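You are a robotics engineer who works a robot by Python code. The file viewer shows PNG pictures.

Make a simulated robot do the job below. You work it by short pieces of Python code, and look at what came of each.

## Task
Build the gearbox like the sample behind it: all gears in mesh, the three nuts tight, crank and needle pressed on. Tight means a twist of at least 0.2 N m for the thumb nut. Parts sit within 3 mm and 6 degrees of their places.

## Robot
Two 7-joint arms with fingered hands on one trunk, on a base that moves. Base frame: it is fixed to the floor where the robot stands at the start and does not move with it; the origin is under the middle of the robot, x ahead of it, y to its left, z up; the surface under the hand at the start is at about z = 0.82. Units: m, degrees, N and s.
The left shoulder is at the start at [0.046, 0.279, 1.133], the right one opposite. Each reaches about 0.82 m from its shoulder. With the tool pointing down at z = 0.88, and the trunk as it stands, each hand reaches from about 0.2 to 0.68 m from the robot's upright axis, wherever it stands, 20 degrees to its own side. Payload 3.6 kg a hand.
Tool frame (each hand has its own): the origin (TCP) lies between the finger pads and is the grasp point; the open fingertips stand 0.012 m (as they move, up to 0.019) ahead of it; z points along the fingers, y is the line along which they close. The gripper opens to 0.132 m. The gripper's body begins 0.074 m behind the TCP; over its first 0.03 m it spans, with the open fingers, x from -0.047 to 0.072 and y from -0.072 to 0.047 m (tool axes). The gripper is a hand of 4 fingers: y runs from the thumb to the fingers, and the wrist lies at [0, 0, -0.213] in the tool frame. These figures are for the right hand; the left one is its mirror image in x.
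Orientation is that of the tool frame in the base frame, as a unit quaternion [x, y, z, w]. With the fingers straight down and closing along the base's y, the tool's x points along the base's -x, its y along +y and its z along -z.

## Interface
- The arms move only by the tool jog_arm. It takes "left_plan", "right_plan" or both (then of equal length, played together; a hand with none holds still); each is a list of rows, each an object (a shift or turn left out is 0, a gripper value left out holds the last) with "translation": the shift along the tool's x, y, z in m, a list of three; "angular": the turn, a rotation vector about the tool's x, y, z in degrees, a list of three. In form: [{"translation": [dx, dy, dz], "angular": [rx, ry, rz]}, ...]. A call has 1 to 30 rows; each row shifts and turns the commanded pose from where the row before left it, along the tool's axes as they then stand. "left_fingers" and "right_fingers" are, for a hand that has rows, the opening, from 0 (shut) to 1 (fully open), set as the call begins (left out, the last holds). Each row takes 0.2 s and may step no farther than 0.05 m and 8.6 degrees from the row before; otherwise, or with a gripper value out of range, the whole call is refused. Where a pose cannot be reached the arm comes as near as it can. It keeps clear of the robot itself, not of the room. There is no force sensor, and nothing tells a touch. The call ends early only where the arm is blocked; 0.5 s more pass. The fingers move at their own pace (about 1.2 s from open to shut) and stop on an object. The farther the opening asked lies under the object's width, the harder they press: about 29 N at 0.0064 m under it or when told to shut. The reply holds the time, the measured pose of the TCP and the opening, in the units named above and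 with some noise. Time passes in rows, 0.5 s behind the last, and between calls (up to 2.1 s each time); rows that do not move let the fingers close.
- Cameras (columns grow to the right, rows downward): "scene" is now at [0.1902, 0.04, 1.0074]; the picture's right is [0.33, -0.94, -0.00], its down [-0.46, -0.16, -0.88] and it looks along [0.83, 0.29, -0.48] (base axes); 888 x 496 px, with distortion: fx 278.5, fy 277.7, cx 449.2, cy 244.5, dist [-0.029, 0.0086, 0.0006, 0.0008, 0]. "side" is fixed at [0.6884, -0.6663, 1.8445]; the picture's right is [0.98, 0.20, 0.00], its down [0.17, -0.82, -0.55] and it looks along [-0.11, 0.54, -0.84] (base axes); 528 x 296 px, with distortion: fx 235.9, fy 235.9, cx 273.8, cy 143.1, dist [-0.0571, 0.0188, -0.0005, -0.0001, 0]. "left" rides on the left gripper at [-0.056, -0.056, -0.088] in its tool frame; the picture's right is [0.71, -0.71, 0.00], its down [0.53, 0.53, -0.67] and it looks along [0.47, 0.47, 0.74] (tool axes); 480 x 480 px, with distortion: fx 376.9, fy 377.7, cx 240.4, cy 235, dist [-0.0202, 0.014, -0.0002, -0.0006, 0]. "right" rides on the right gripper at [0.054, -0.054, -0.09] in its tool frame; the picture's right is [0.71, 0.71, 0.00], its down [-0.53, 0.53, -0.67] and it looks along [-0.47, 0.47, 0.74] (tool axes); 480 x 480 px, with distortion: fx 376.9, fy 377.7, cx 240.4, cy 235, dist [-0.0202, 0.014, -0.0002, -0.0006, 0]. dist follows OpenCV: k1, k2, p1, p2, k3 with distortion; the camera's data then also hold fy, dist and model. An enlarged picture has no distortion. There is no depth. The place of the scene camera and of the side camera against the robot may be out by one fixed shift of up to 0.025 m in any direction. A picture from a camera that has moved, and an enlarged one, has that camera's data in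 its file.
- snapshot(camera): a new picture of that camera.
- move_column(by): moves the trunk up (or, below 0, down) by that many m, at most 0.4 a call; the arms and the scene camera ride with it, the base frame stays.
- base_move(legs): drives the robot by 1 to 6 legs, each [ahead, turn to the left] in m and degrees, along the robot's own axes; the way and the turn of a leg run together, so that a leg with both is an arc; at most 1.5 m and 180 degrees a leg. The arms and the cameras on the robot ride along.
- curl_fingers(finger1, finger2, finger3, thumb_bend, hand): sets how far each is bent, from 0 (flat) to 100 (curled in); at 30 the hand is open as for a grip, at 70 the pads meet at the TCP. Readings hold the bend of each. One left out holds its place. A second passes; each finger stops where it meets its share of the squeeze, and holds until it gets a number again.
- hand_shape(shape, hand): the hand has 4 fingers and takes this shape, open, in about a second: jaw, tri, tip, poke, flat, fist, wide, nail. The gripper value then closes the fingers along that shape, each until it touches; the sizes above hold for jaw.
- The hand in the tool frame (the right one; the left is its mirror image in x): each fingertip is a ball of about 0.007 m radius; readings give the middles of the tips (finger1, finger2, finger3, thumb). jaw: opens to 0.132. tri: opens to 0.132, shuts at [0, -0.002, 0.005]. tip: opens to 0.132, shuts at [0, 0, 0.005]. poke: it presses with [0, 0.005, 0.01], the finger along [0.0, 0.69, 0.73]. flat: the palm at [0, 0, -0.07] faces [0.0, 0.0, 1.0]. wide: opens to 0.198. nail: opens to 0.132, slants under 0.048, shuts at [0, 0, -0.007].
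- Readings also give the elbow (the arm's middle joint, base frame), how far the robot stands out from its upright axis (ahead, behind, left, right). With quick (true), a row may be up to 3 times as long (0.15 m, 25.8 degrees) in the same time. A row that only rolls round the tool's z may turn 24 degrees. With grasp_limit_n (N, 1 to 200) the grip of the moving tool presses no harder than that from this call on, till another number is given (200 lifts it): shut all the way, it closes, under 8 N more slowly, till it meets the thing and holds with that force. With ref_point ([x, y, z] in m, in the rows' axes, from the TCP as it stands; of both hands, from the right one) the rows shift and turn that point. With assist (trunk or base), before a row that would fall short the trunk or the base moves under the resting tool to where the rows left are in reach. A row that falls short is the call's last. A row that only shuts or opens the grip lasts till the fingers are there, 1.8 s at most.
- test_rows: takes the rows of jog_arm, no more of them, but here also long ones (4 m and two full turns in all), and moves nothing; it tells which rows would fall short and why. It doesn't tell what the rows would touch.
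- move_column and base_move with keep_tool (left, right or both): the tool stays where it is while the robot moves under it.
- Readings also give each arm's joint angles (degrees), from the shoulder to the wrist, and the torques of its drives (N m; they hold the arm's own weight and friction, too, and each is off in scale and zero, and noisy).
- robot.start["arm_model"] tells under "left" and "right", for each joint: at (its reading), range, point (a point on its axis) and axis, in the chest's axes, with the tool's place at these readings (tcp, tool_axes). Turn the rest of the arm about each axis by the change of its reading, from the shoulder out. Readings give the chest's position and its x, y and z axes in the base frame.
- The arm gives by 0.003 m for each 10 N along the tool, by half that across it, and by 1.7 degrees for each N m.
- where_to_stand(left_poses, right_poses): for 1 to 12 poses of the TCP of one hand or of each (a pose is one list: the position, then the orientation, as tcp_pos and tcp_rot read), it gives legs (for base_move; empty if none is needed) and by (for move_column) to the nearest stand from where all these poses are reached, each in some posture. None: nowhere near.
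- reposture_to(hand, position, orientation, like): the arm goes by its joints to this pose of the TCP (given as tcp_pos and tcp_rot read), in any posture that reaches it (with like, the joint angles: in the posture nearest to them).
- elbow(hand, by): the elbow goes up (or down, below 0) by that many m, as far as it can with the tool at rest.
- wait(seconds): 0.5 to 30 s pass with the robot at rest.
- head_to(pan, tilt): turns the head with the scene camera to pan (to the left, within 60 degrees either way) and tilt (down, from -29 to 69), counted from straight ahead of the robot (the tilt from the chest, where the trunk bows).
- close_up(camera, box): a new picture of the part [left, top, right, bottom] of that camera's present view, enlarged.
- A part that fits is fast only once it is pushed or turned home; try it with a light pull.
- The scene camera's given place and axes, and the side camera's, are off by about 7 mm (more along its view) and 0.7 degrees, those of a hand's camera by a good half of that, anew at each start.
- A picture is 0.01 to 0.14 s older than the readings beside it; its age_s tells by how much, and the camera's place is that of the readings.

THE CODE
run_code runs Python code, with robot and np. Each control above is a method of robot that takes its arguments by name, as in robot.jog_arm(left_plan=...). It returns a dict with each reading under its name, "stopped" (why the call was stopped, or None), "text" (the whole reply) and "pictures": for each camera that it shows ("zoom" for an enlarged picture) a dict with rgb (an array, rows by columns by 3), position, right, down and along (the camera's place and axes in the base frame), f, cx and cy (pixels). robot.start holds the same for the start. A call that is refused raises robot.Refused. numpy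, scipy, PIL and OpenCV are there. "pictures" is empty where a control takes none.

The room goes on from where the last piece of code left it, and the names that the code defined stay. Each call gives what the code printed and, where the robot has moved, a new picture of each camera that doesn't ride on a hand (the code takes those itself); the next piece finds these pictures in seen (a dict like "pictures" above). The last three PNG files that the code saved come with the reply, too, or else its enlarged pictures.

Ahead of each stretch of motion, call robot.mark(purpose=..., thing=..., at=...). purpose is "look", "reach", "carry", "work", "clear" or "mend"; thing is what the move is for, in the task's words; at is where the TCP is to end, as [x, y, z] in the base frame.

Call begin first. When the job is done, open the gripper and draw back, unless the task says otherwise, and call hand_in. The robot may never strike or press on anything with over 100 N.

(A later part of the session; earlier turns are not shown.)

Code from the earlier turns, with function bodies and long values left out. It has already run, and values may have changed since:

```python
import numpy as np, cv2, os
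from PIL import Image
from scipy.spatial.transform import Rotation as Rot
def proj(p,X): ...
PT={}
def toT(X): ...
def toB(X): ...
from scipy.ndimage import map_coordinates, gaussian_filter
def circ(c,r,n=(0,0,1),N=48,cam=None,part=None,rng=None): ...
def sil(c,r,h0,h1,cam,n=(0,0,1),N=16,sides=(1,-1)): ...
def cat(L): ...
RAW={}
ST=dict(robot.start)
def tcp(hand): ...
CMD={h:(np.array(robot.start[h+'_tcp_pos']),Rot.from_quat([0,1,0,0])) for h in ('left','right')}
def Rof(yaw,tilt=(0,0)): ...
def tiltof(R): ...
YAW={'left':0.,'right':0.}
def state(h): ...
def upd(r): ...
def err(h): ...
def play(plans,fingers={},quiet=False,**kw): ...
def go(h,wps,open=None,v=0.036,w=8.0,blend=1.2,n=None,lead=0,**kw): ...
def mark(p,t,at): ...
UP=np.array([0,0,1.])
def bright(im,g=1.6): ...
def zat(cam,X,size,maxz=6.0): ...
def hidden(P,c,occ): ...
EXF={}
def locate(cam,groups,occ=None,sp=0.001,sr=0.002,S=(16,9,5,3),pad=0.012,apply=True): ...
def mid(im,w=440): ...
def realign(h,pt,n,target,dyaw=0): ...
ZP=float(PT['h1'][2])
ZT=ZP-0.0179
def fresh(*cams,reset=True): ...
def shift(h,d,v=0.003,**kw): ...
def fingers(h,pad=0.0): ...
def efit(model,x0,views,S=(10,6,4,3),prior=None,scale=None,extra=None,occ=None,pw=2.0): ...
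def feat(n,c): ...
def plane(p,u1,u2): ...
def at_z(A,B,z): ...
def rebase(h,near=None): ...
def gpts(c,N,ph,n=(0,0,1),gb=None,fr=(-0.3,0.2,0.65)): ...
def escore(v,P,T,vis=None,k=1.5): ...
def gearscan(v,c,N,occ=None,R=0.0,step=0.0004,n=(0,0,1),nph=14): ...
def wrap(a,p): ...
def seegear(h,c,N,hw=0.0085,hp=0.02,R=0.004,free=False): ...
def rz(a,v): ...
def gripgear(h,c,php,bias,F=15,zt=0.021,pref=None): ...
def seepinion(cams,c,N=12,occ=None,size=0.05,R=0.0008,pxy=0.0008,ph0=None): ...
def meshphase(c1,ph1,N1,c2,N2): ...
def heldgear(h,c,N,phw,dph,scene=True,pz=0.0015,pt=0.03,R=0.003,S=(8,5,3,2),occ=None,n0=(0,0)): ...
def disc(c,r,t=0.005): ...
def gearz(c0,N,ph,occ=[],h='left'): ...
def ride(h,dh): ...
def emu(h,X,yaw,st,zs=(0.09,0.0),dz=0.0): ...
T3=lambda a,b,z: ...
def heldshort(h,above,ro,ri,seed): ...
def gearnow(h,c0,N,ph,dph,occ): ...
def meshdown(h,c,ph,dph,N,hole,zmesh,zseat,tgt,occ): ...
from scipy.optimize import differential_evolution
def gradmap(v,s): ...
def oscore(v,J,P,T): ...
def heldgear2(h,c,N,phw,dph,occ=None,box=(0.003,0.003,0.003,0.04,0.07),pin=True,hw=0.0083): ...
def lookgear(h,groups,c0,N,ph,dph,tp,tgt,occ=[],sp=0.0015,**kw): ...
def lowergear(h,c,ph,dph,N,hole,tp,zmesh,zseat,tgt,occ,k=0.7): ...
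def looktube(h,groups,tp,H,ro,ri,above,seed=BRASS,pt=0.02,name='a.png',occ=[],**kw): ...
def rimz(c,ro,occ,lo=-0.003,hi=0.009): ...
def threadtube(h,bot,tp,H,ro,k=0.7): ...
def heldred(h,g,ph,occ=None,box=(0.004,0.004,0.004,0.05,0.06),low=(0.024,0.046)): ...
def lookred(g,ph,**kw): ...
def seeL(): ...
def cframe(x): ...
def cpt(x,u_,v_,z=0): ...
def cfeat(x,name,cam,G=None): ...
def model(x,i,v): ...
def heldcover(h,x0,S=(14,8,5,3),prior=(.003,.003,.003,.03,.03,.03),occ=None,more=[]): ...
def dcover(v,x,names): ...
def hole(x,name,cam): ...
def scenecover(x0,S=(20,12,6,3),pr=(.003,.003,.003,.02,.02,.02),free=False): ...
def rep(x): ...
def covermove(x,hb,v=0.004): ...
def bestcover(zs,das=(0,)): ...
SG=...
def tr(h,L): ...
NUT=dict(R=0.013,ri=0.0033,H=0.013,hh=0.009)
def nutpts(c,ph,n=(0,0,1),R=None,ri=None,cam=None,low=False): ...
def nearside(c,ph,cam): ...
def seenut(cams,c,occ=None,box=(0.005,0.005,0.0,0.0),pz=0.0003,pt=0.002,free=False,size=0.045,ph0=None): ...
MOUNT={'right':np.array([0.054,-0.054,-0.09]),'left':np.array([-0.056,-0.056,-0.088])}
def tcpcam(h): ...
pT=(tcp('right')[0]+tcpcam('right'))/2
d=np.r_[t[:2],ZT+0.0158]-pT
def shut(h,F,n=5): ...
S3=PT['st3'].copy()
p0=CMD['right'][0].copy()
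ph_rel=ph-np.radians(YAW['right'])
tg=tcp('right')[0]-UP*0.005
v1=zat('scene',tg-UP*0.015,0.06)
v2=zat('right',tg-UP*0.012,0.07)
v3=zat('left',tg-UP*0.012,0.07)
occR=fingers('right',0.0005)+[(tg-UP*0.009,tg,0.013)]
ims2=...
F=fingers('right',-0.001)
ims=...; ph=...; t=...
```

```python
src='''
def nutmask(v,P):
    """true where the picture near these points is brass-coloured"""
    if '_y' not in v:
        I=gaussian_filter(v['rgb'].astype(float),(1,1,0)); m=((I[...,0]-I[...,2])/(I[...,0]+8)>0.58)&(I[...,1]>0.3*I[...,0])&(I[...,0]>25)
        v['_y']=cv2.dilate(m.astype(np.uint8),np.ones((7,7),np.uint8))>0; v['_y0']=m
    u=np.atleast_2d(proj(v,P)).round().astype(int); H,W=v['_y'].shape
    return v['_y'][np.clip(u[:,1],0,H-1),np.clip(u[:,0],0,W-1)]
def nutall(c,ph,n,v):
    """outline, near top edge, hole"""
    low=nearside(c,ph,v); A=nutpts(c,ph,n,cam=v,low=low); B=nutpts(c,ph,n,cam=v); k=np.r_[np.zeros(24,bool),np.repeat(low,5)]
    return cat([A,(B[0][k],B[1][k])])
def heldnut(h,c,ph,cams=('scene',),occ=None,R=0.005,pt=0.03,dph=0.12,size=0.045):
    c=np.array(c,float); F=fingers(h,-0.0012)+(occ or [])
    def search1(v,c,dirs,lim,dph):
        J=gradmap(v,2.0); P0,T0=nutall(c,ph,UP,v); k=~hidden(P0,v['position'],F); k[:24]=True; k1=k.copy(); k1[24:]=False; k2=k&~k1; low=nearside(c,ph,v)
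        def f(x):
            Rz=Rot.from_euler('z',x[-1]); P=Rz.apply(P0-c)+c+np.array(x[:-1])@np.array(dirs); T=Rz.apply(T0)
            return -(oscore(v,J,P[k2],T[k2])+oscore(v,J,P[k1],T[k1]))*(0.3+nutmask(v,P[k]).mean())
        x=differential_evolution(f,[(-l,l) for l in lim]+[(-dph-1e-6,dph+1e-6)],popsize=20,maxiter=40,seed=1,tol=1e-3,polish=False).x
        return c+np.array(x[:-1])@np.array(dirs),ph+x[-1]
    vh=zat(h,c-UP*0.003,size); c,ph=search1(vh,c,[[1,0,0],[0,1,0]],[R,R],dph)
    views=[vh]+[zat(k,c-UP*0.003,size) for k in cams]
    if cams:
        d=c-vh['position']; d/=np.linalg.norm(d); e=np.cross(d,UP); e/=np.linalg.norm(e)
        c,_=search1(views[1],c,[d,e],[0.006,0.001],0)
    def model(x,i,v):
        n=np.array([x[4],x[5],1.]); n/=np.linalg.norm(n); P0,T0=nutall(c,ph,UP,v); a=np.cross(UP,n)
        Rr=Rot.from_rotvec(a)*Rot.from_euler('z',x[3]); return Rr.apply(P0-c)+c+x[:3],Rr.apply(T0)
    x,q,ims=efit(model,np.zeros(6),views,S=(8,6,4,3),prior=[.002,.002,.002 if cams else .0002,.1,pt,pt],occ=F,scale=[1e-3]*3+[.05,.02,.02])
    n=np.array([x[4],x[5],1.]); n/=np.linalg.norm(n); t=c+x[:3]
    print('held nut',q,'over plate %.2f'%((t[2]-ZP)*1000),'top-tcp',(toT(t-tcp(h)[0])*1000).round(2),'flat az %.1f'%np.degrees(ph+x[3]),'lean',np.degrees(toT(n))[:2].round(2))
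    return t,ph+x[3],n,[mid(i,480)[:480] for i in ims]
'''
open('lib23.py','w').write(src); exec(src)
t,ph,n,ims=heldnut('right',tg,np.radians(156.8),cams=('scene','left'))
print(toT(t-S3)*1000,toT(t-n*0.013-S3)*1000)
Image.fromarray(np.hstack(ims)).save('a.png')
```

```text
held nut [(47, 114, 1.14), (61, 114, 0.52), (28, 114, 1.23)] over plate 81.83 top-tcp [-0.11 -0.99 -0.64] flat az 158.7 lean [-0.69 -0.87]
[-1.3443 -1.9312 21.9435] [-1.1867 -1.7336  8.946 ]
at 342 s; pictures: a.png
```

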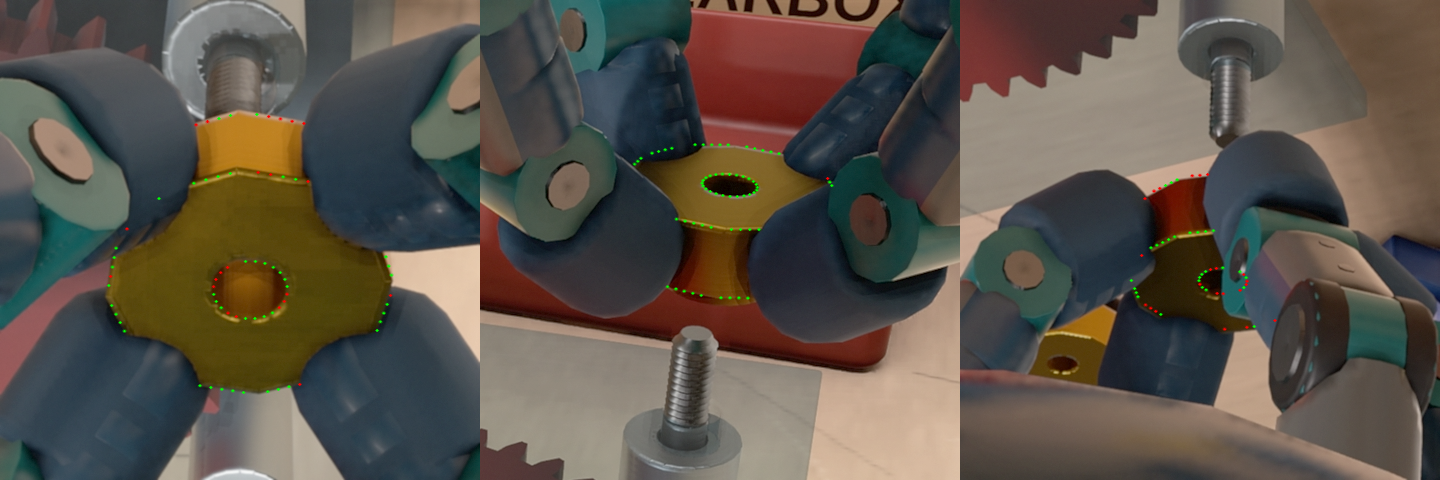

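```python
def nutlook(h,tg,ph,groups,cams=('scene',),sc=True,**kw):
    fresh(h,*cams); occ=fingers(h,0.0005)+[(tg-UP*0.009,tg,0.013)]
    if sc: locate('scene',SG,sp=0.006,sr=0.005,S=(25,12,6,3),pad=0.02,occ=occ)
    i2=locate(h,groups,sp=0.003,sr=0.002,S=(30,16,8,4,3),pad=0.012,occ=occ)
    t,ph,n,ims=heldnut(h,tg,ph,cams=cams,**kw)
    Image.fromarray(np.hstack(ims+[np.vstack([cv2.resize(i,(480//len(i2),480//len(i2))) for i in i2])])).save('a.png')
    return t,ph,n
RG3=[(['SO3','Sst3'],),(['Sst2','Bst2'],),(['Rh5','Ch5'],)]
pos,yaw,tilt=realign('right',t-n*0.013,(n+UP)/np.linalg.norm(n+UP),S3+UP*0.0025); p0=CMD['right'][0].copy(); print(toT(pos-p0)*1000,np.degrees(tilt))
go('right',[(p0+(pos-p0)*[1,1,0.5],yaw,tilt,0.003),(pos,None,None,0.003)])
t,ph,n=nutlook('right',S3+UP*0.0155,ph,RG3)
print(toT(t-n*0.013-S3)*1000)
```

```text
[ 1.2694  1.8373 -6.4524] [-0.5335  0.1604]
right t 342.9 T [0.4628 0.0594 0.9152] yaw 156.8 err mm [ 1.1 -1.2  0.9] deg [-0.07  0.32  0.13] w 0.0202 q [91.6, 6.0, -70.5, 80.0, 86.2, -92.5, -142.1]
locate scene [ 4.79  0.27 -0.26] [0.024 0.088 0.016] [(40, 100, 0.12), (45, 100, 0.3), (25, 28, 0.74), (28, 28, 0.23), (19, 28, 0.11), (26, 30, 0.38), (21, 30, 0.64)]
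locate right [-2.44  0.21 -0.42] [-0.013 -0.038 -0.003] [(39, 60, 0.39), (49, 56, 0.43), (6, 36, 3.0)]
held nut [(55, 114, 0.4), (54, 114, 0.53)] over plate 75.58 top-tcp [ 0.36  0.57 -2.8 ] flat az 161.2 lean [0.27 0.37]
[0.1323 0.8434 2.6891]
at 343 s; pictures: scene, side, a.png
```

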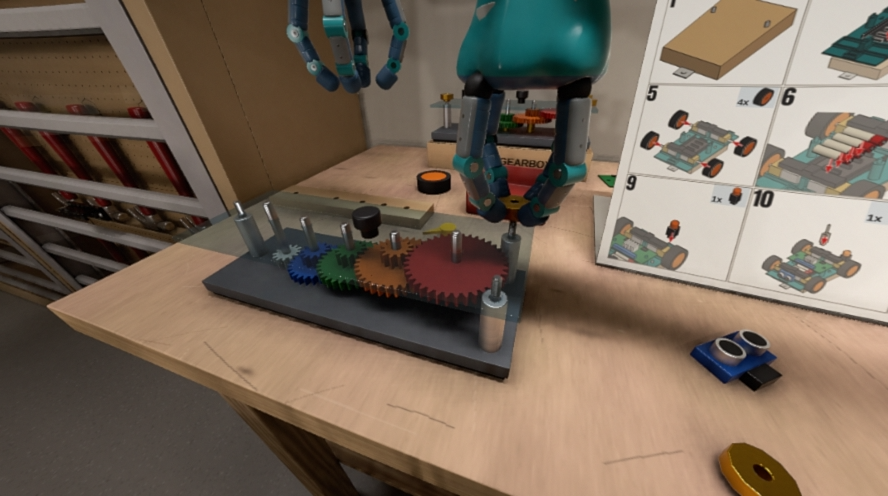

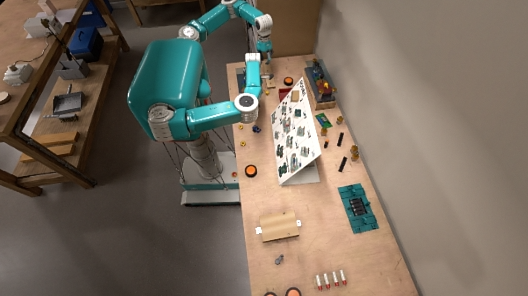

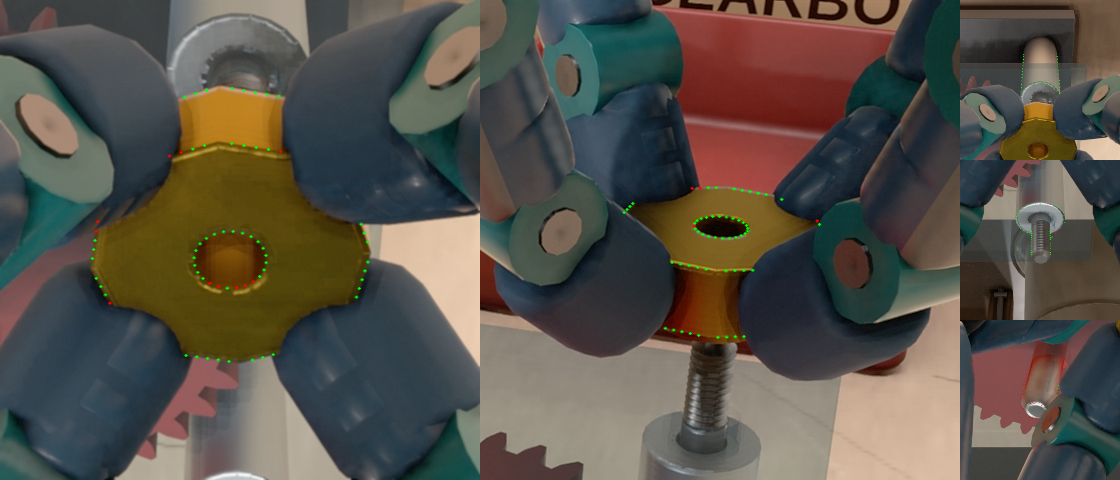

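```python
p0=CMD['right'][0].copy(); d=toB([-0.0001,-0.0006,0])
go('right',[(p0+d-UP*0.001,None,None,0.001),(p0+d-UP*0.0055,None,None,0.0015)],blend=0.6)
print(ST['right_joint torques'])
t,ph,n=nutlook('right',S3+UP*0.011,ph,RG3[:2])
print(toT(t-n*0.013-S3)*1000)
```

```text
right t 344.2 T [0.4627 0.0588 0.9097] yaw 156.8 err mm [-0.5 -0.7 -0.5] deg [-0.07  0.31  0.02] w 0.0202 q [91.0, 6.0, -71.0, 80.3, 85.8, -92.1, -142.0]
[18.33, 7.16, 5.36, 0.88, 0.21, -0.07, 0.06]
locate scene [ 4.82  0.47 -0.19] [0.001 0.11  0.025] [(40, 100, 0.18), (45, 100, 0.23), (27, 28, 0.54), (28, 28, 0.26), (18, 28, 0.08), (26, 30, 0.35), (20, 30, 0.69)]
locate right [-1.87  0.97 -0.71] [-0.016  0.002 -0.03 ] [(30, 60, 0.22), (47, 56, 0.42)]
held nut [(56, 114, 0.3), (58, 114, 0.36)] over plate 69.63 top-tcp [ 1.12 -0.74 -1.84] flat az 160.2 lean [-0.36  0.55]
[-0.3046 -0.0782 -3.2564]
at 344 s; pictures: scene, side, a.png
```

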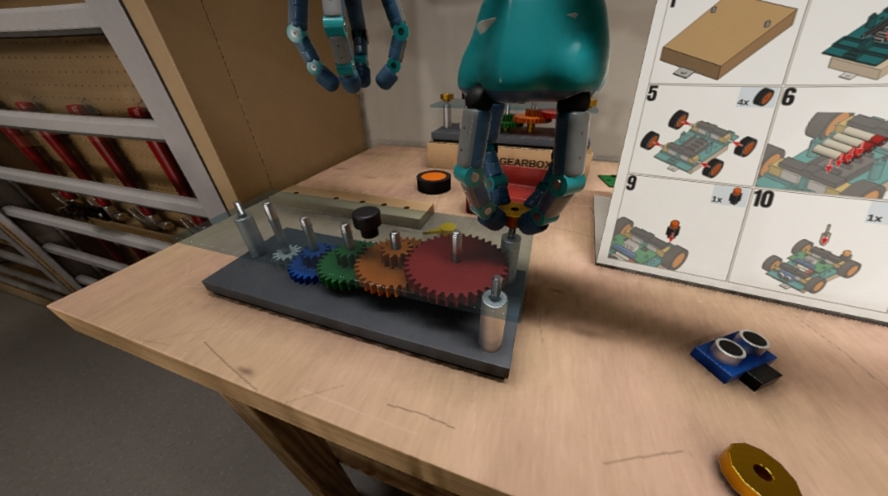

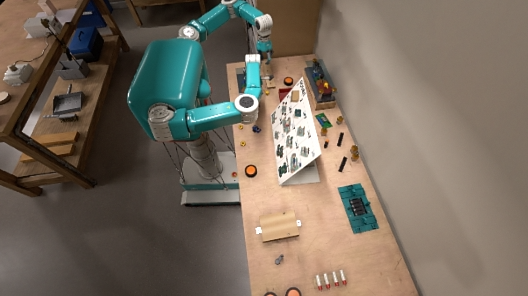

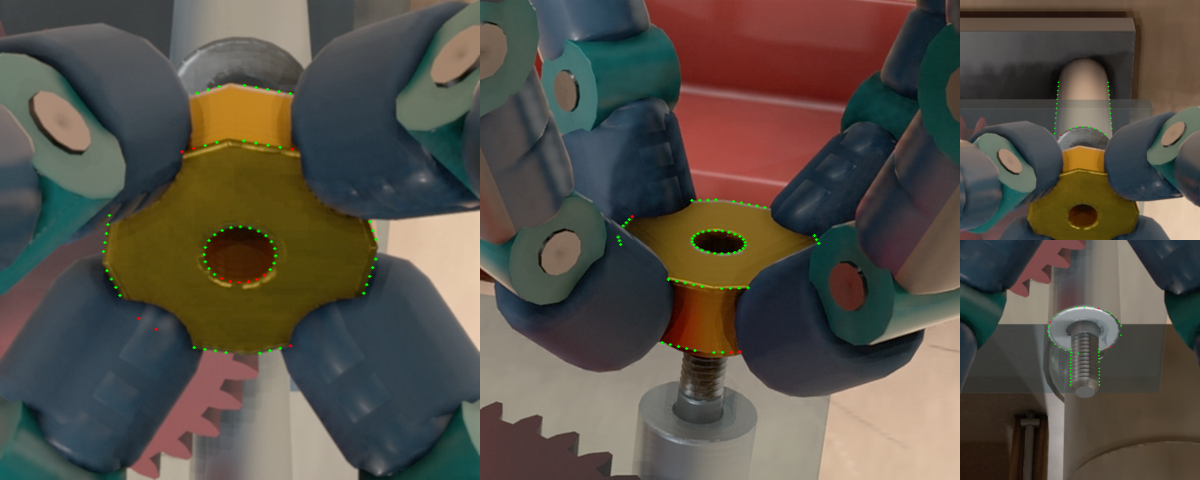

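```python
shift('right',-UP*0.0025+toB([0.0002,0,0]),v=0.0012)
print(ST['right_joint torques'])
t,ph,n=nutlook('right',S3+UP*0.008,ph,RG3[:2])
print(toT(t-n*0.013-S3)*1000)
```

```text
right t 345.2 T [0.4629 0.0588 0.9072] yaw 156.8 err mm [ 0.7 -0.  -0.6] deg [-0.07  0.31  0.02] w 0.0202 q [90.8, 5.8, -71.2, 80.2, 85.5, -91.9, -142.0]
[18.08, 5.33, 5.11, 0.83, 0.33, -0.02, 0.09]
locate scene [ 4.82  0.51 -0.13] [-0.002  0.122  0.024] [(40, 100, 0.2), (45, 100, 0.26), (27, 28, 0.55), (28, 28, 0.22), (17, 28, 0.08), (26, 30, 0.37), (21, 30, 0.68)]
locate right [4.85 1.66 4.96] [-0.028  0.052 -0.032] [(14, 60, 1.32), (35, 56, 0.51)]
held nut [(37, 114, 0.47), (53, 114, 0.58)] over plate 66.75 top-tcp [ 2.04 -0.57 -2.13] flat az 160.6 lean [-0.62 -0.34]
[ 2.1452  0.455  -6.1424]
at 345 s; pictures: scene, side, a.png
```

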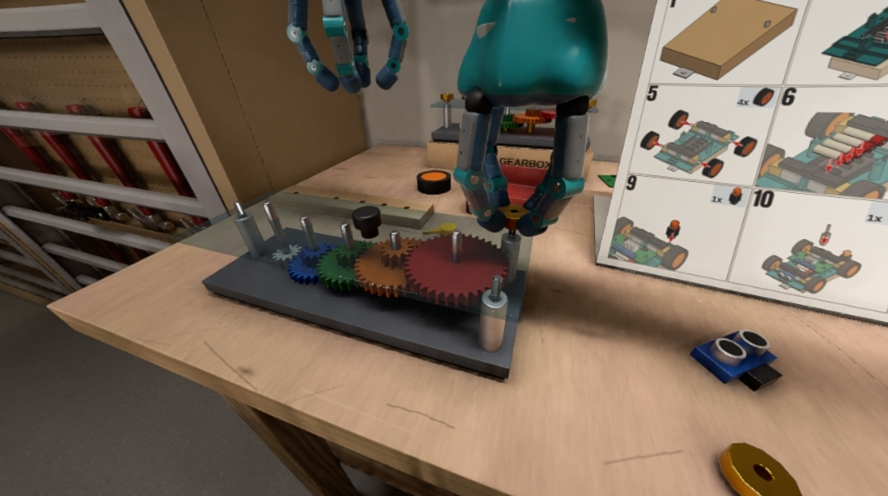

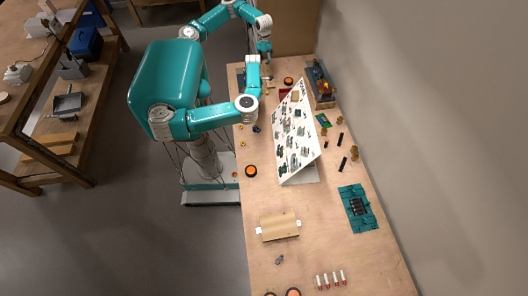

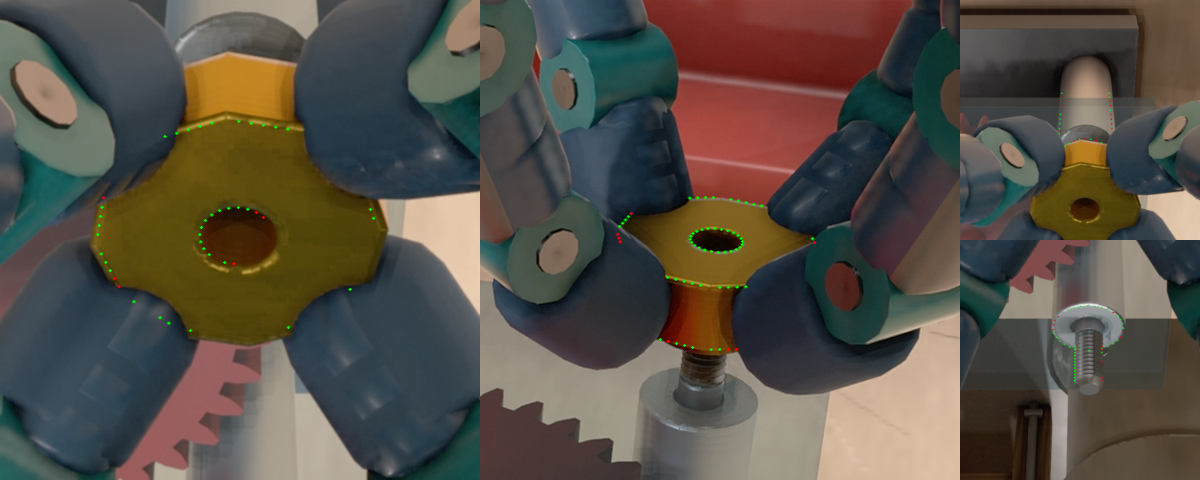

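```python
src='''
def nutz(S,zg,occ=None,R=0.004,ph=None,size=0.045,quiet=False,pl=0.0003):
    """nut on stud S (its top point); zg: guess of the nut's top over the plate"""
    c=np.r_[S[:2],ZP+zg]; v=zat('scene',c-UP*0.003,size); J=gradmap(v,1.8); best=[]
    for p in (np.radians(np.arange(0,30,2.5)) if ph is None else [ph]):
        P0,T0=nutall(c,p,UP,v); k=~hidden(P0,v['position'],occ) if occ else np.ones(len(P0),bool); k1=k.copy(); k1[24:]=False; k2=k&~k1
        for dz in np.arange(-R,R,0.0002):
            P=P0+UP*dz; best.append((((oscore(v,J,P[k2],T0[k2]) if k2.any() else 0)+(oscore(v,J,P[k1],T0[k1]) if k1.any() else 0))*(0.3+nutmask(v,P[k]).mean()),dz,p))
    _,dz,p=max(best); c=c+UP*dz; P0,T0=nutall(c,p,UP,v); d=c-v['position']; d[2]=0; d/=np.linalg.norm(d); e=np.cross(UP,d)
    def model(x,i,v):
        Rr=Rot.from_rotvec([x[3],x[4],0])*Rot.from_euler('z',x[2]); return Rr.apply(P0-c)+c+UP*x[0]+e*x[1],Rr.apply(T0)
    x,q,ims=efit(model,np.zeros(5),[v],S=(5,4,3),prior=[.002,pl,.2,.02,.02],occ=occ,scale=[1e-3,1e-3,.05,.02,.02])
    z=c[2]+x[0]-ZP
    if not quiet: print('nut top %.2f'%(z*1000),'side %.2f'%(x[1]*1000),'flat %.1f'%(np.degrees(p+x[2])%30),'lean',np.degrees(x[3:]).round(1),q)
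    return z,p+x[2],mid(ims[0],480)[:480]
def scn(occ=None):
    import io,contextlib
    fresh('scene')
    with contextlib.redirect_stdout(io.StringIO()) as f: locate('scene',SG,sp=0.006,sr=0.005,S=(25,12,6,3),pad=0.02,occ=occ)
    print(f.getvalue().split('[(')[0])
'''
open('lib24.py','w').write(src); exec(src)
z,ph,im=nutz(S3,0.067,fingers('right',-0.001))
Image.fromarray(im).save('a.png')
```

```text
nut top 67.75 side 0.26 flat 11.0 lean [ 0.  -0.3] [(56, 114, 0.34)]
at 345 s; pictures: a.png
```

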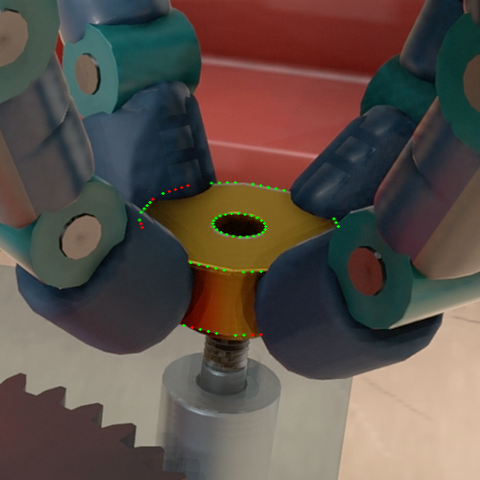

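```python
src='''
def rollrows(deg,step=22.0):
    n=int(np.ceil(abs(deg)/step+0.9)); w=np.ones(n)
    if n>2: w[0]=w[-1]=0.55
    w=w/w.sum()*deg
    return [{'angular':[0.0,0.0,float(-a)]} for a in w]
def act(h,seq,open=None,**kw):
    """seq: ('z',dz,n) | ('roll',deg,step) | ('hold',n) | ('d',vec,n)"""
    rows=[]; p,R=CMD[h]; p=p.copy(); y=YAW[h]; tl=tiltof(R)
    for s in seq:
        if s[0]=='hold': rows+=[{'translation':[0.0,0.0,0.0]}]*s[1]
        elif s[0]=='roll': rows+=rollrows(*s[1:]); y+=s[1]; R=Rof(y,tl)
        else:
            d=UP*s[1] if s[0]=='z' else np.array(s[1]); rows+=[{'translation':[float(a) for a in R.inv().apply(d/s[2])]}]*s[2]; p=p+d
    args={h+'_plan':rows,**kw}
    if open is not None: args[h+'_fingers']=float(open/0.132)
    r=robot.jog_arm(**args); upd(r); CMD[h]=(p,R); YAW[h]=y
    if r['stopped'] or any('short' in k for k in r): print('STOPPED',r['text']); raise RuntimeError('stopped')
    e=err(h); print('t',ST['t'],'yaw %.0f'%y,'J7',ST[h+'_joint angles'][6],'tq',ST[h+'_joint torques'],'w',ST[h+'_grip_width'],'err',toT(e[0]).round(1),e[1].round(1))
    return r
'''
open('lib25.py','w').write(src); exec(src)
mark('work','thumb nut',CMD['right'][0]-UP*0.001)
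act('right',[('z',-0.0012,1),('roll',-270,18)])
print(ST['right_fingertips'])
scn(fingers('right')); fresh('right')
z,ph,im=nutz(S3,0.067,fingers('right',-0.001))
v=zat('right',np.r_[S3[:2],ZP+z],0.05)
Image.fromarray(np.hstack([im,bright(v['rgb'])])).save('a.png')
```

```text
t 349.0 yaw -113 J7 126.2 tq [17.99, 3.34, 5.66, 1.81, 0.63, 0.0, 0.06] w 0.0198 err [ 1.3 -0.9 -1.9] [-0.2  0.3 -0.1]
[[0.0165, 0.0, 0.005], [0.0003, 0.0152, 0.0043], [-0.0162, 0.0008, 0.0052], [0.0, -0.0167, 0.0046]]
locate scene [ 4.98  0.5  -0.18] [-0.     0.122  0.037] 
nut top 65.10 side -0.10 flat 12.3 lean [ 0.2 -0.5] [(56, 114, 0.33)]
at 349 s; pictures: scene, side, a.png
```

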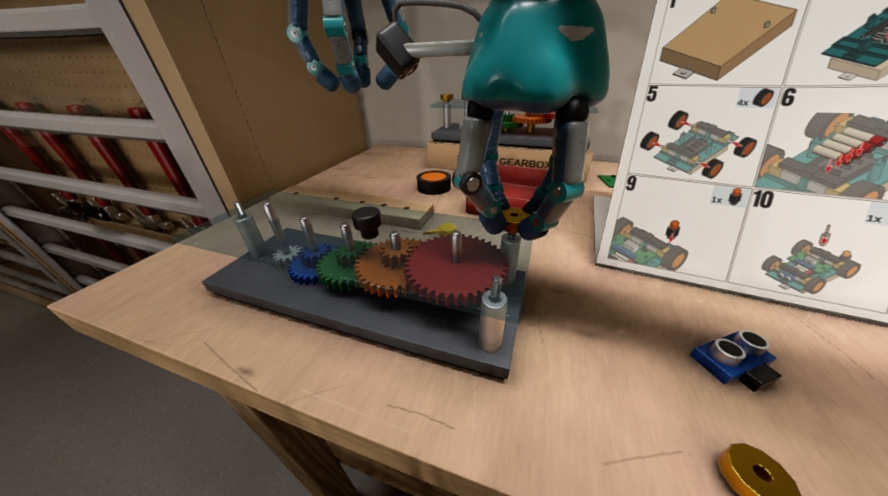

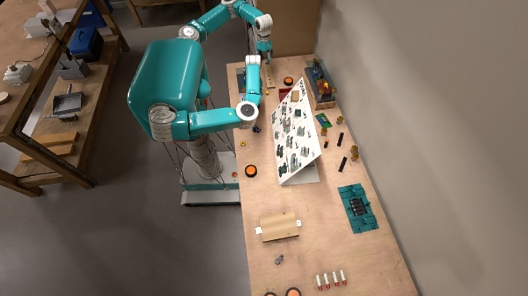

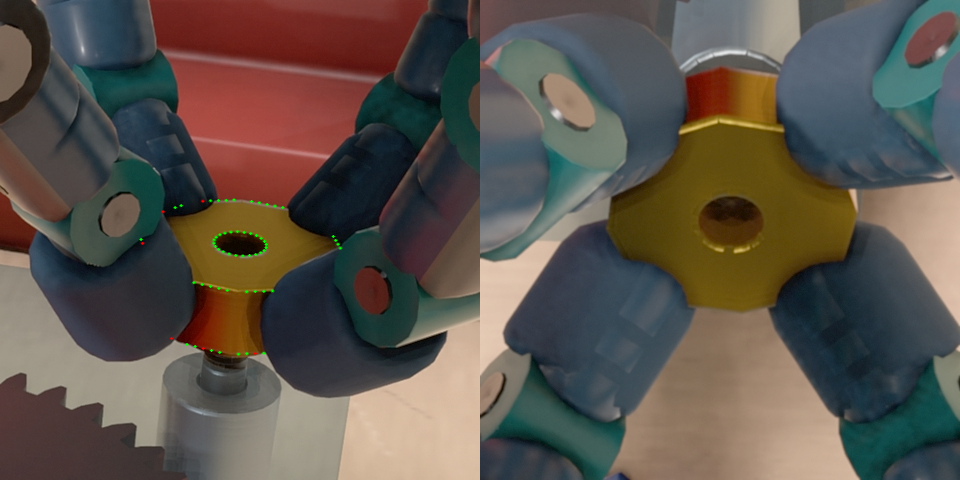

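```python
act('right',[('hold',3),('roll',286,23)],open=0.035)
print(ST['right_fingertips'])
scn(fingers('right')); fresh('right')
z,ph,im=nutz(S3,0.064,fingers('right',-0.001))
v=zat('right',np.r_[S3[:2],ZP+z],0.05)
Image.fromarray(np.hstack([im,bright(v['rgb'])])).save('a.png')
```

```text
t 353.7 yaw 173 J7 -158.1 tq [18.52, 6.75, 5.7, 0.71, 0.19, -0.17, 0.07] w 0.0346 err [-1.2  0.9  0.3] [-0.3  0.   0.2]
[[0.0247, -0.0001, 0.005], [-0.0001, 0.023, 0.0048], [-0.0236, 0.0002, 0.0056], [-0.0005, -0.0233, 0.0049]]
locate scene [ 4.97  0.37 -0.4 ] [0.022 0.064 0.031] 
nut top 65.16 side -0.09 flat 12.0 lean [ 0.2 -0.7] [(94, 114, 0.36)]
at 354 s; pictures: scene, side, a.png
```

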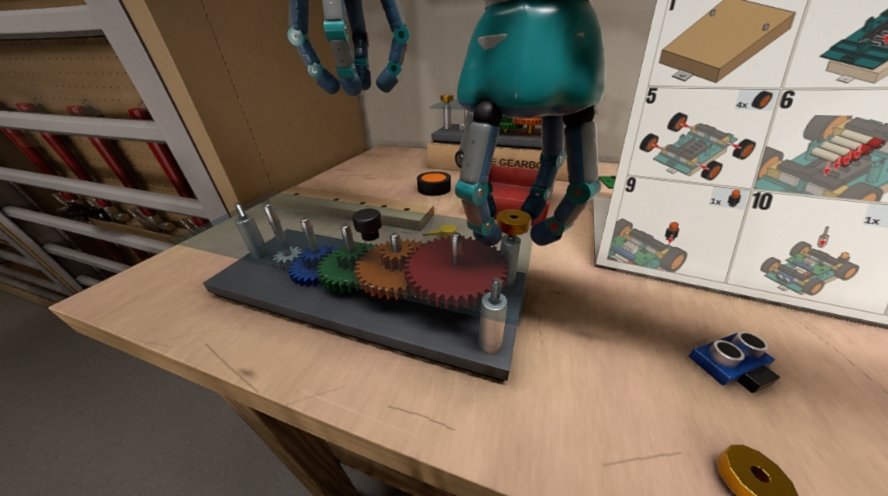

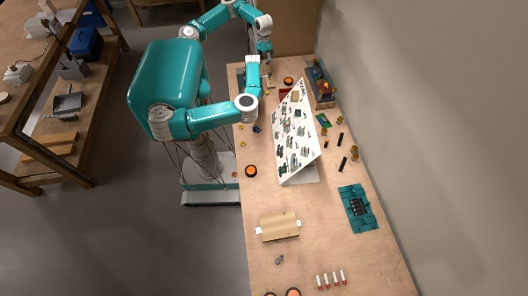

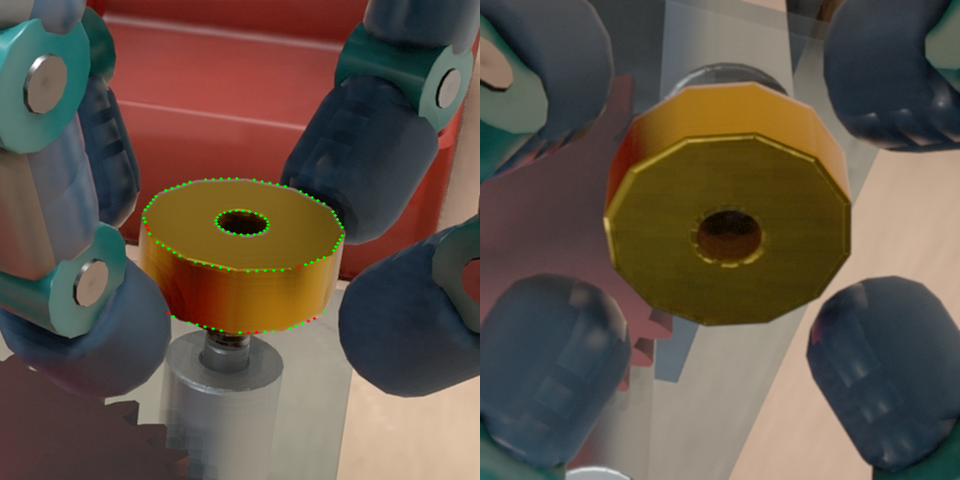

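```python
act('right',[('z',-0.0008,2),('hold',3),('roll',-316,21)],open=0,grasp_limit_n=15)
print(ST['right_fingertips'])
scn(fingers('right')); fresh('right')
z,ph,im=nutz(S3,0.064,fingers('right',-0.001))
v=zat('right',np.r_[S3[:2],ZP+z],0.05)
Image.fromarray(np.hstack([im,bright(v['rgb'])])).save('a.png')
```

```text
t 359.3 yaw -143 J7 155.5 tq [21.47, 3.94, 6.64, 2.53, 0.31, 0.19, 0.0] w 0.0233 err [-0.4 -0.9 -2.1] [-0.   0.5  0.2]
[[0.0175, -0.0004, 0.0042], [-0.0004, 0.0161, 0.0033], [-0.0162, 0.0007, 0.004], [-0.0001, -0.0171, 0.0036]]
locate scene [ 5.05  0.37 -0.24] [0.015 0.149 0.042] 
nut top 64.26 side -0.08 flat 2.7 lean [0.1 0. ] [(37, 114, 0.36)]
at 359 s; pictures: scene, side, a.png
```

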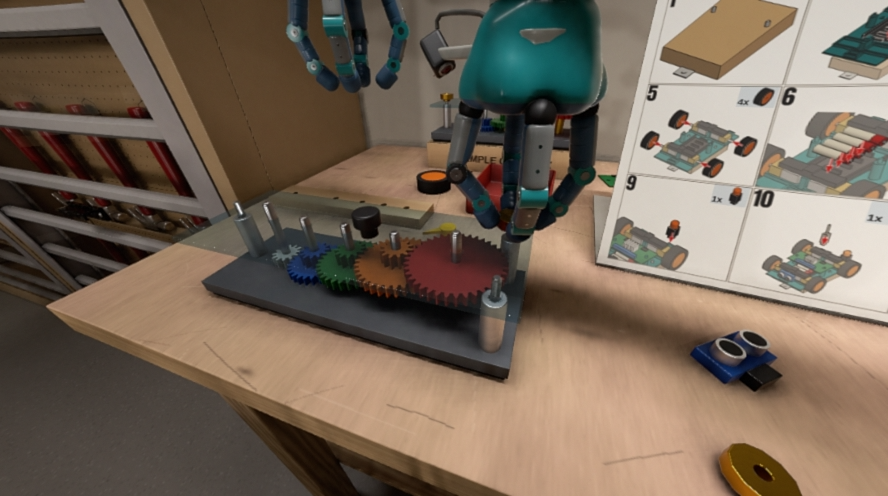

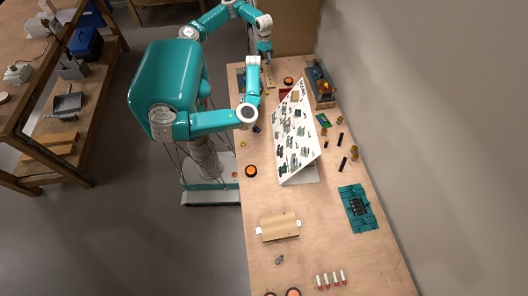

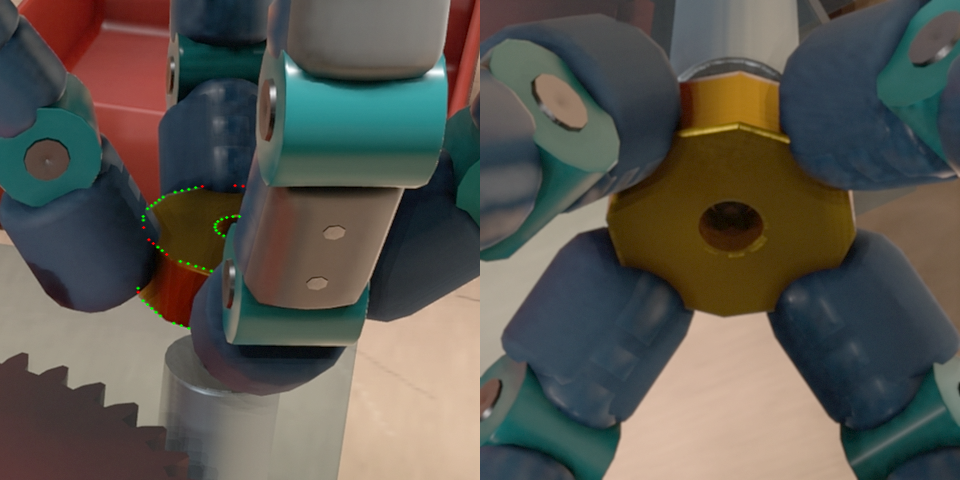

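```python
def stroke(h,S,zg,back,fwd,dz,F=15,op=0.035,look=True):
    act(h,[('hold',3),('roll',back,23.5)],open=op)
    if look:
        scn(fingers(h)); z,ph,im0=nutz(S,zg,fingers(h,-0.001),R=0.002)
    act(h,([('z',dz,2),('hold',3)] if dz else [('hold',5)])+[('roll',-fwd,21)],open=0,grasp_limit_n=F)
    scn(fingers(h)); fresh(h)
    z,ph,im=nutz(S,zg-0.0005,fingers(h,-0.001),R=0.002); print(ST[h+'_fingertips'])
    v=zat(h,np.r_[S[:2],ZP+z],0.05)
    return z,np.hstack([im0,im,bright(v['rgb'])])
z,i1=stroke('right',S3,0.0642,316,316,-0.0005)
z,i2=stroke('right',S3,z,316,316,-0.0007)
Image.fromarray(np.vstack([i1,i2])).save('a.png')
```

```text
t 364.2 yaw 173 J7 -158.3 tq [17.44, 6.84, 5.42, 1.04, 0.21, -0.02, -0.03] w 0.0342 err [-0.6 -1.1 -1.5] [-0.   0.2  0.2]
locate scene [ 4.84  0.25 -0.25] [0.022 0.074 0.019] 
nut top 64.31 side -0.13 flat 2.1 lean [ 0.3 -0.6] [(95, 114, 0.37)]
t 369.3 yaw -143 J7 156.0 tq [20.64, 4.56, 7.07, 2.08, 0.25, -0.01, 0.0] w 0.0186 err [ 0.  -0.4 -1.1] [-0.2  0.3 -0.1]
locate scene [ 5.    0.59 -0.25] [0.004 0.128 0.044] 
nut top 63.39 side -0.09 flat 22.2 lean [ 0.1 -0.2] [(30, 114, 0.27)]
[[0.0172, 0.0, 0.0052], [0.0004, 0.017, 0.0055], [-0.0166, 0.0004, 0.0052], [0.0003, -0.0157, 0.0063]]
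t 374.2 yaw 173 J7 -158.0 tq [17.36, 7.0, 5.18, 0.86, 0.01, -0.04, 0.01] w 0.0337 err [-0.8 -0.4  0. ] [-0.4  0.1  0.2]
locate scene [ 4.72  0.44 -0.34] [0.012 0.063 0.03 ] 
nut top 63.43 side -0.10 flat 22.5 lean [ 0.2 -0.6] [(93, 109, 0.41)]
t 379.2 yaw -143 J7 156.3 tq [21.09, 4.14, 6.82, 2.09, 0.23, -0.03, 0.1] w 0.0192 err [-1.1 -1.6 -0.2] [-0.4  0.4 -0.2]
locate scene [ 4.94  0.25 -0.49] [0.036 0.065 0.04 ] 
nut top 62.49 side -0.09 flat 19.7 lean [ 0.  -0.1] [(26, 114, 0.62)]
[[0.0164, -0.0001, 0.0057], [-0.0002, 0.0162, 0.0049], [-0.0148, 0.0001, 0.0045], [-0.0004, -0.0164, 0.0047]]
at 379 s; pictures: scene, side, a.png
```

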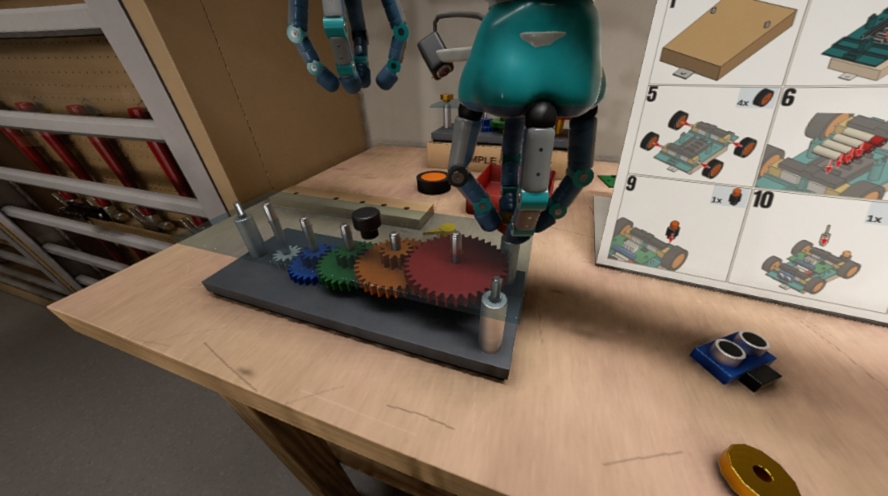

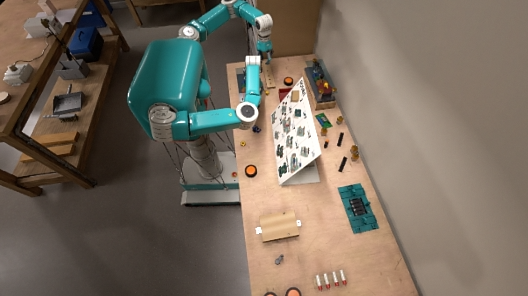

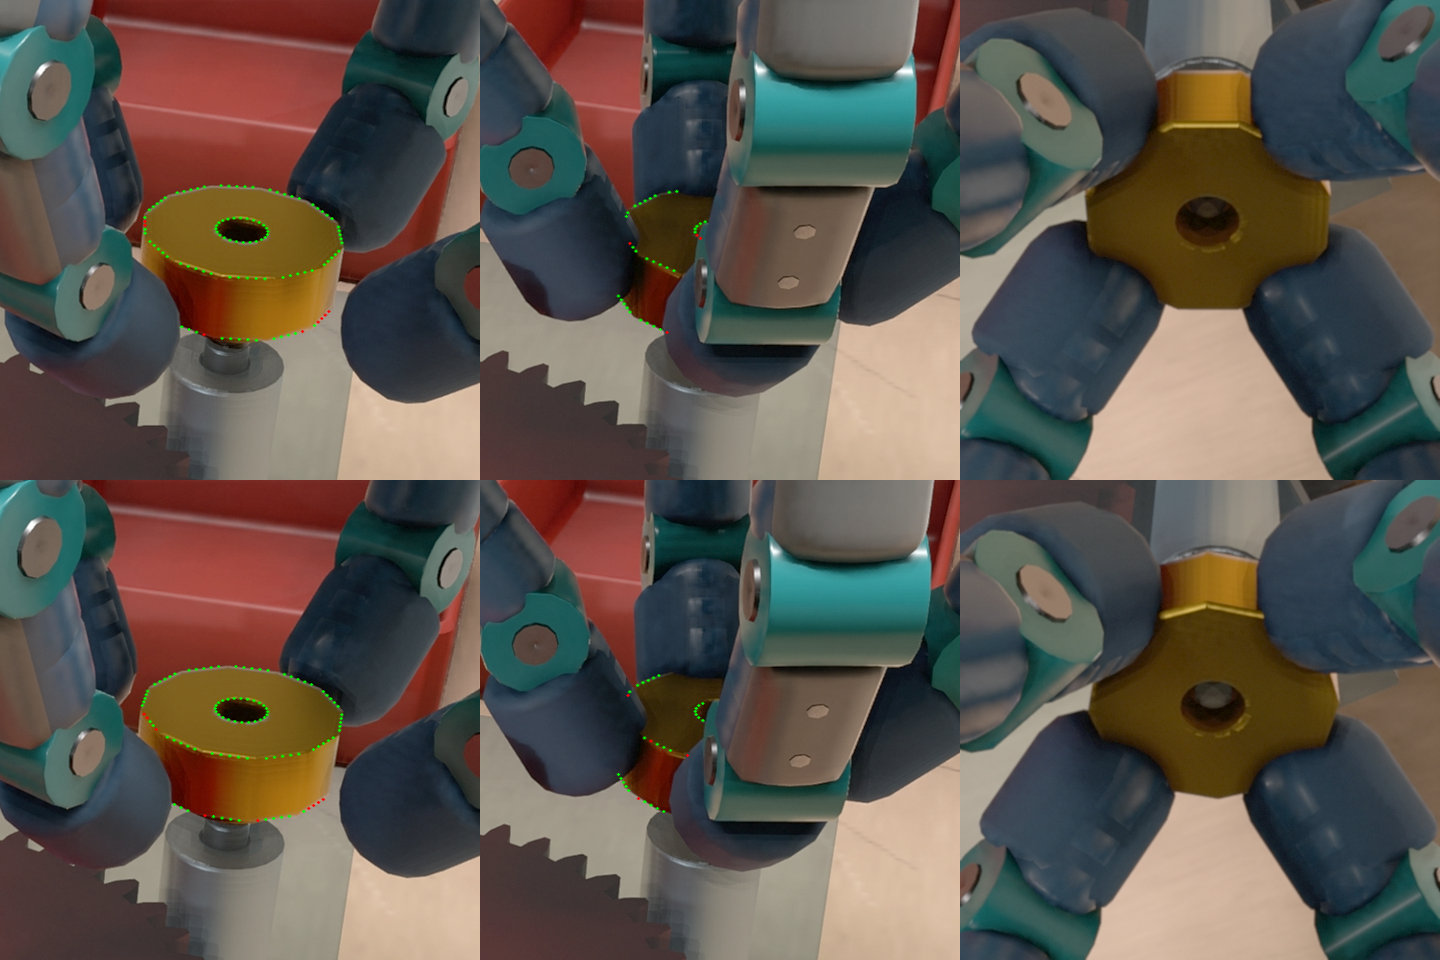

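```python
act('right',[('hold',3),('roll',313,23.5)],open=0.035)
scn(fingers('right')); z,ph,im0=nutz(S3,0.0625,fingers('right',-0.001),R=0.002)
act('right',[('z',-0.0004,2),('hold',3),('roll',-103,20)],open=0,grasp_limit_n=20)
def relph(h,S,z,ph=None):
    """nut's turn against the hand, from the hand camera"""
    fresh(h); import io,contextlib
    with contextlib.redirect_stdout(io.StringIO()) as f:
        t,p,n,ims=heldnut(h,tcp(h)[0]-UP*0.0025,np.radians(YAW[h]),cams=(),dph=0.27,pt=0.003,R=0.004)
    return (np.degrees(p)-YAW[h])%30,ims[0],f.getvalue().split('over')[0]
a,im1,q=relph('right',S3,z); print(a,q)
scn(fingers('right')); z,ph,im=nutz(S3,0.0622,fingers('right',-0.001),R=0.002)
Image.fromarray(np.hstack([im0,im,im1])).save('a.png')
```

```text
t 384.0 yaw 170 J7 -155.1 tq [17.49, 6.3, 4.95, 0.56, -0.04, -0.08, 0.05] w 0.0342 err [-0.2  0.  -0.4] [-0.2  0.3  0.1]
locate scene [ 5.14  0.31 -0.11] [0.015 0.157 0.05 ] 
nut top 62.53 side -0.10 flat 9.4 lean [ 0.2 -0.5] [(95, 114, 0.39)]
t 387.4 yaw 67 J7 -51.9 tq [18.01, 5.09, 5.44, 1.62, 0.86, -0.22, 0.07] w 0.0179 err [ 1.3  0.5 -0.1] [-0.1  0.2 -0.3]
15.804533171768412 held nut [(18, 109, 0.83)] 
locate scene [ 5.13  0.31 -0.13] [0.009 0.159 0.045] 
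nut top 62.23 side -0.12 flat 26.9 lean [ 0.3 -0.3] [(48, 109, 0.34)]
at 387 s; pictures: scene, side, a.png
```

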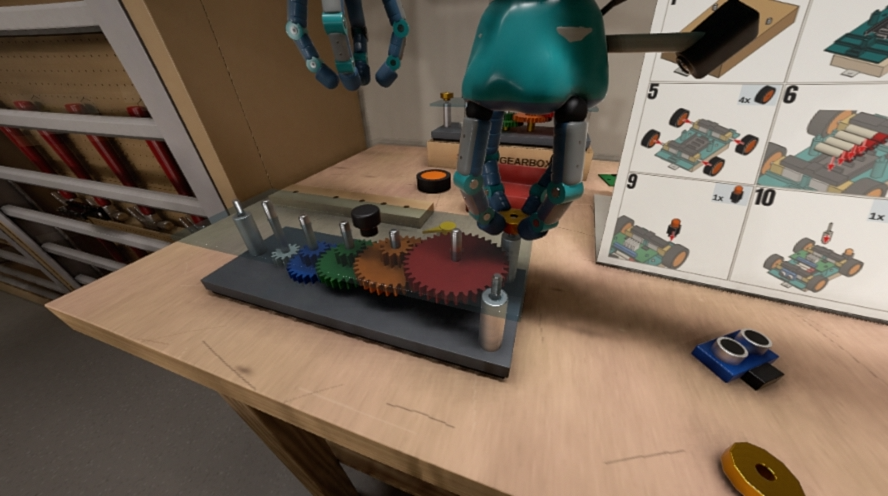

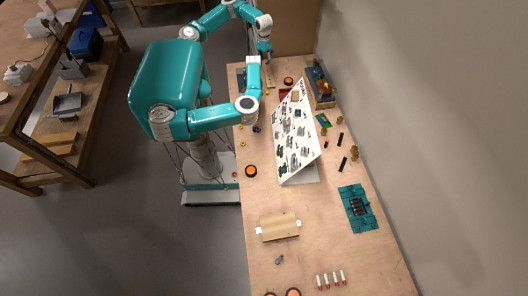

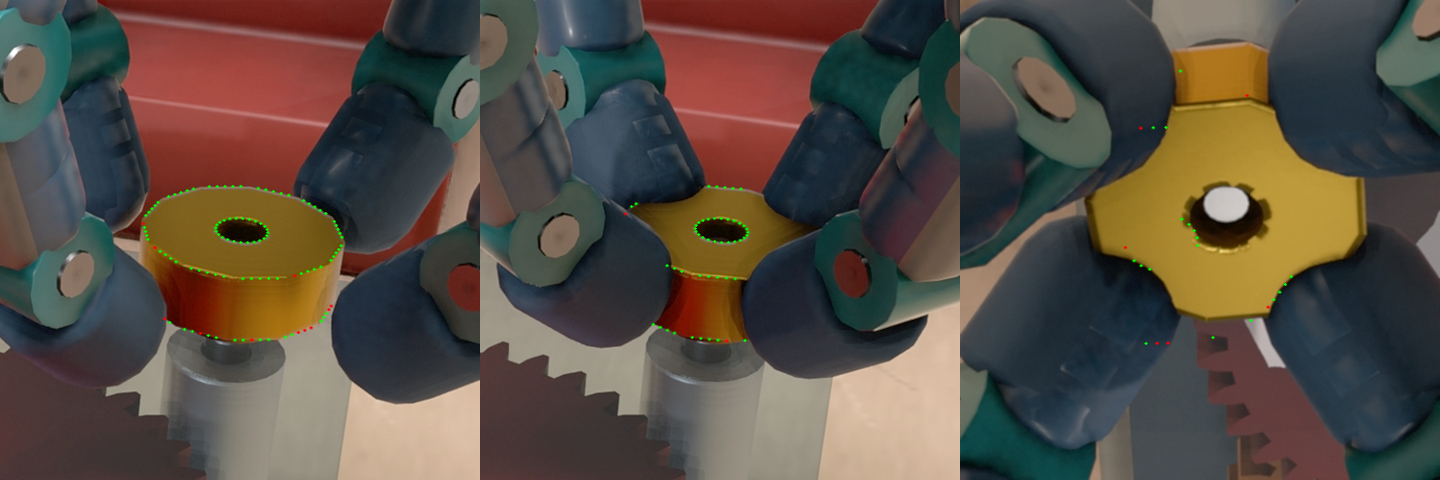

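```python
def turn(h,S,deg,z,ph,step=15):
    act(h,[('roll',-deg,step)])
    scn(fingers(h)); fresh(h); z2,ph2,im=nutz(S,z,fingers(h,-0.001),R=0.0012)
    print('lag of the nut (mod 30): %.1f'%((np.degrees(ph2-ph)+deg+3)%30-3))
    v=zat(h,np.r_[S[:2],ZP+z2],0.05)
    return z2,ph2,np.hstack([im,bright(v['rgb'])])
z,ph,im=turn('right',S3,90,z,ph); Image.fromarray(im).save('a.png')
```

```text
t 389.4 yaw -23 J7 37.7 tq [20.11, 3.34, 7.06, 1.43, 0.74, 0.23, 0.08] w 0.0178 err [ 0.1 -1.7 -0.2] [-0.2  0.1 -0.1]
locate scene [ 5.12  0.44 -0.11] [0.003 0.147 0.046] 
nut top 61.96 side -0.09 flat 28.4 lean [ 0.4 -0.5] [(52, 114, 0.33)]
lag of the nut (mod 30): 1.5
at 389 s; pictures: scene, side, a.png
```

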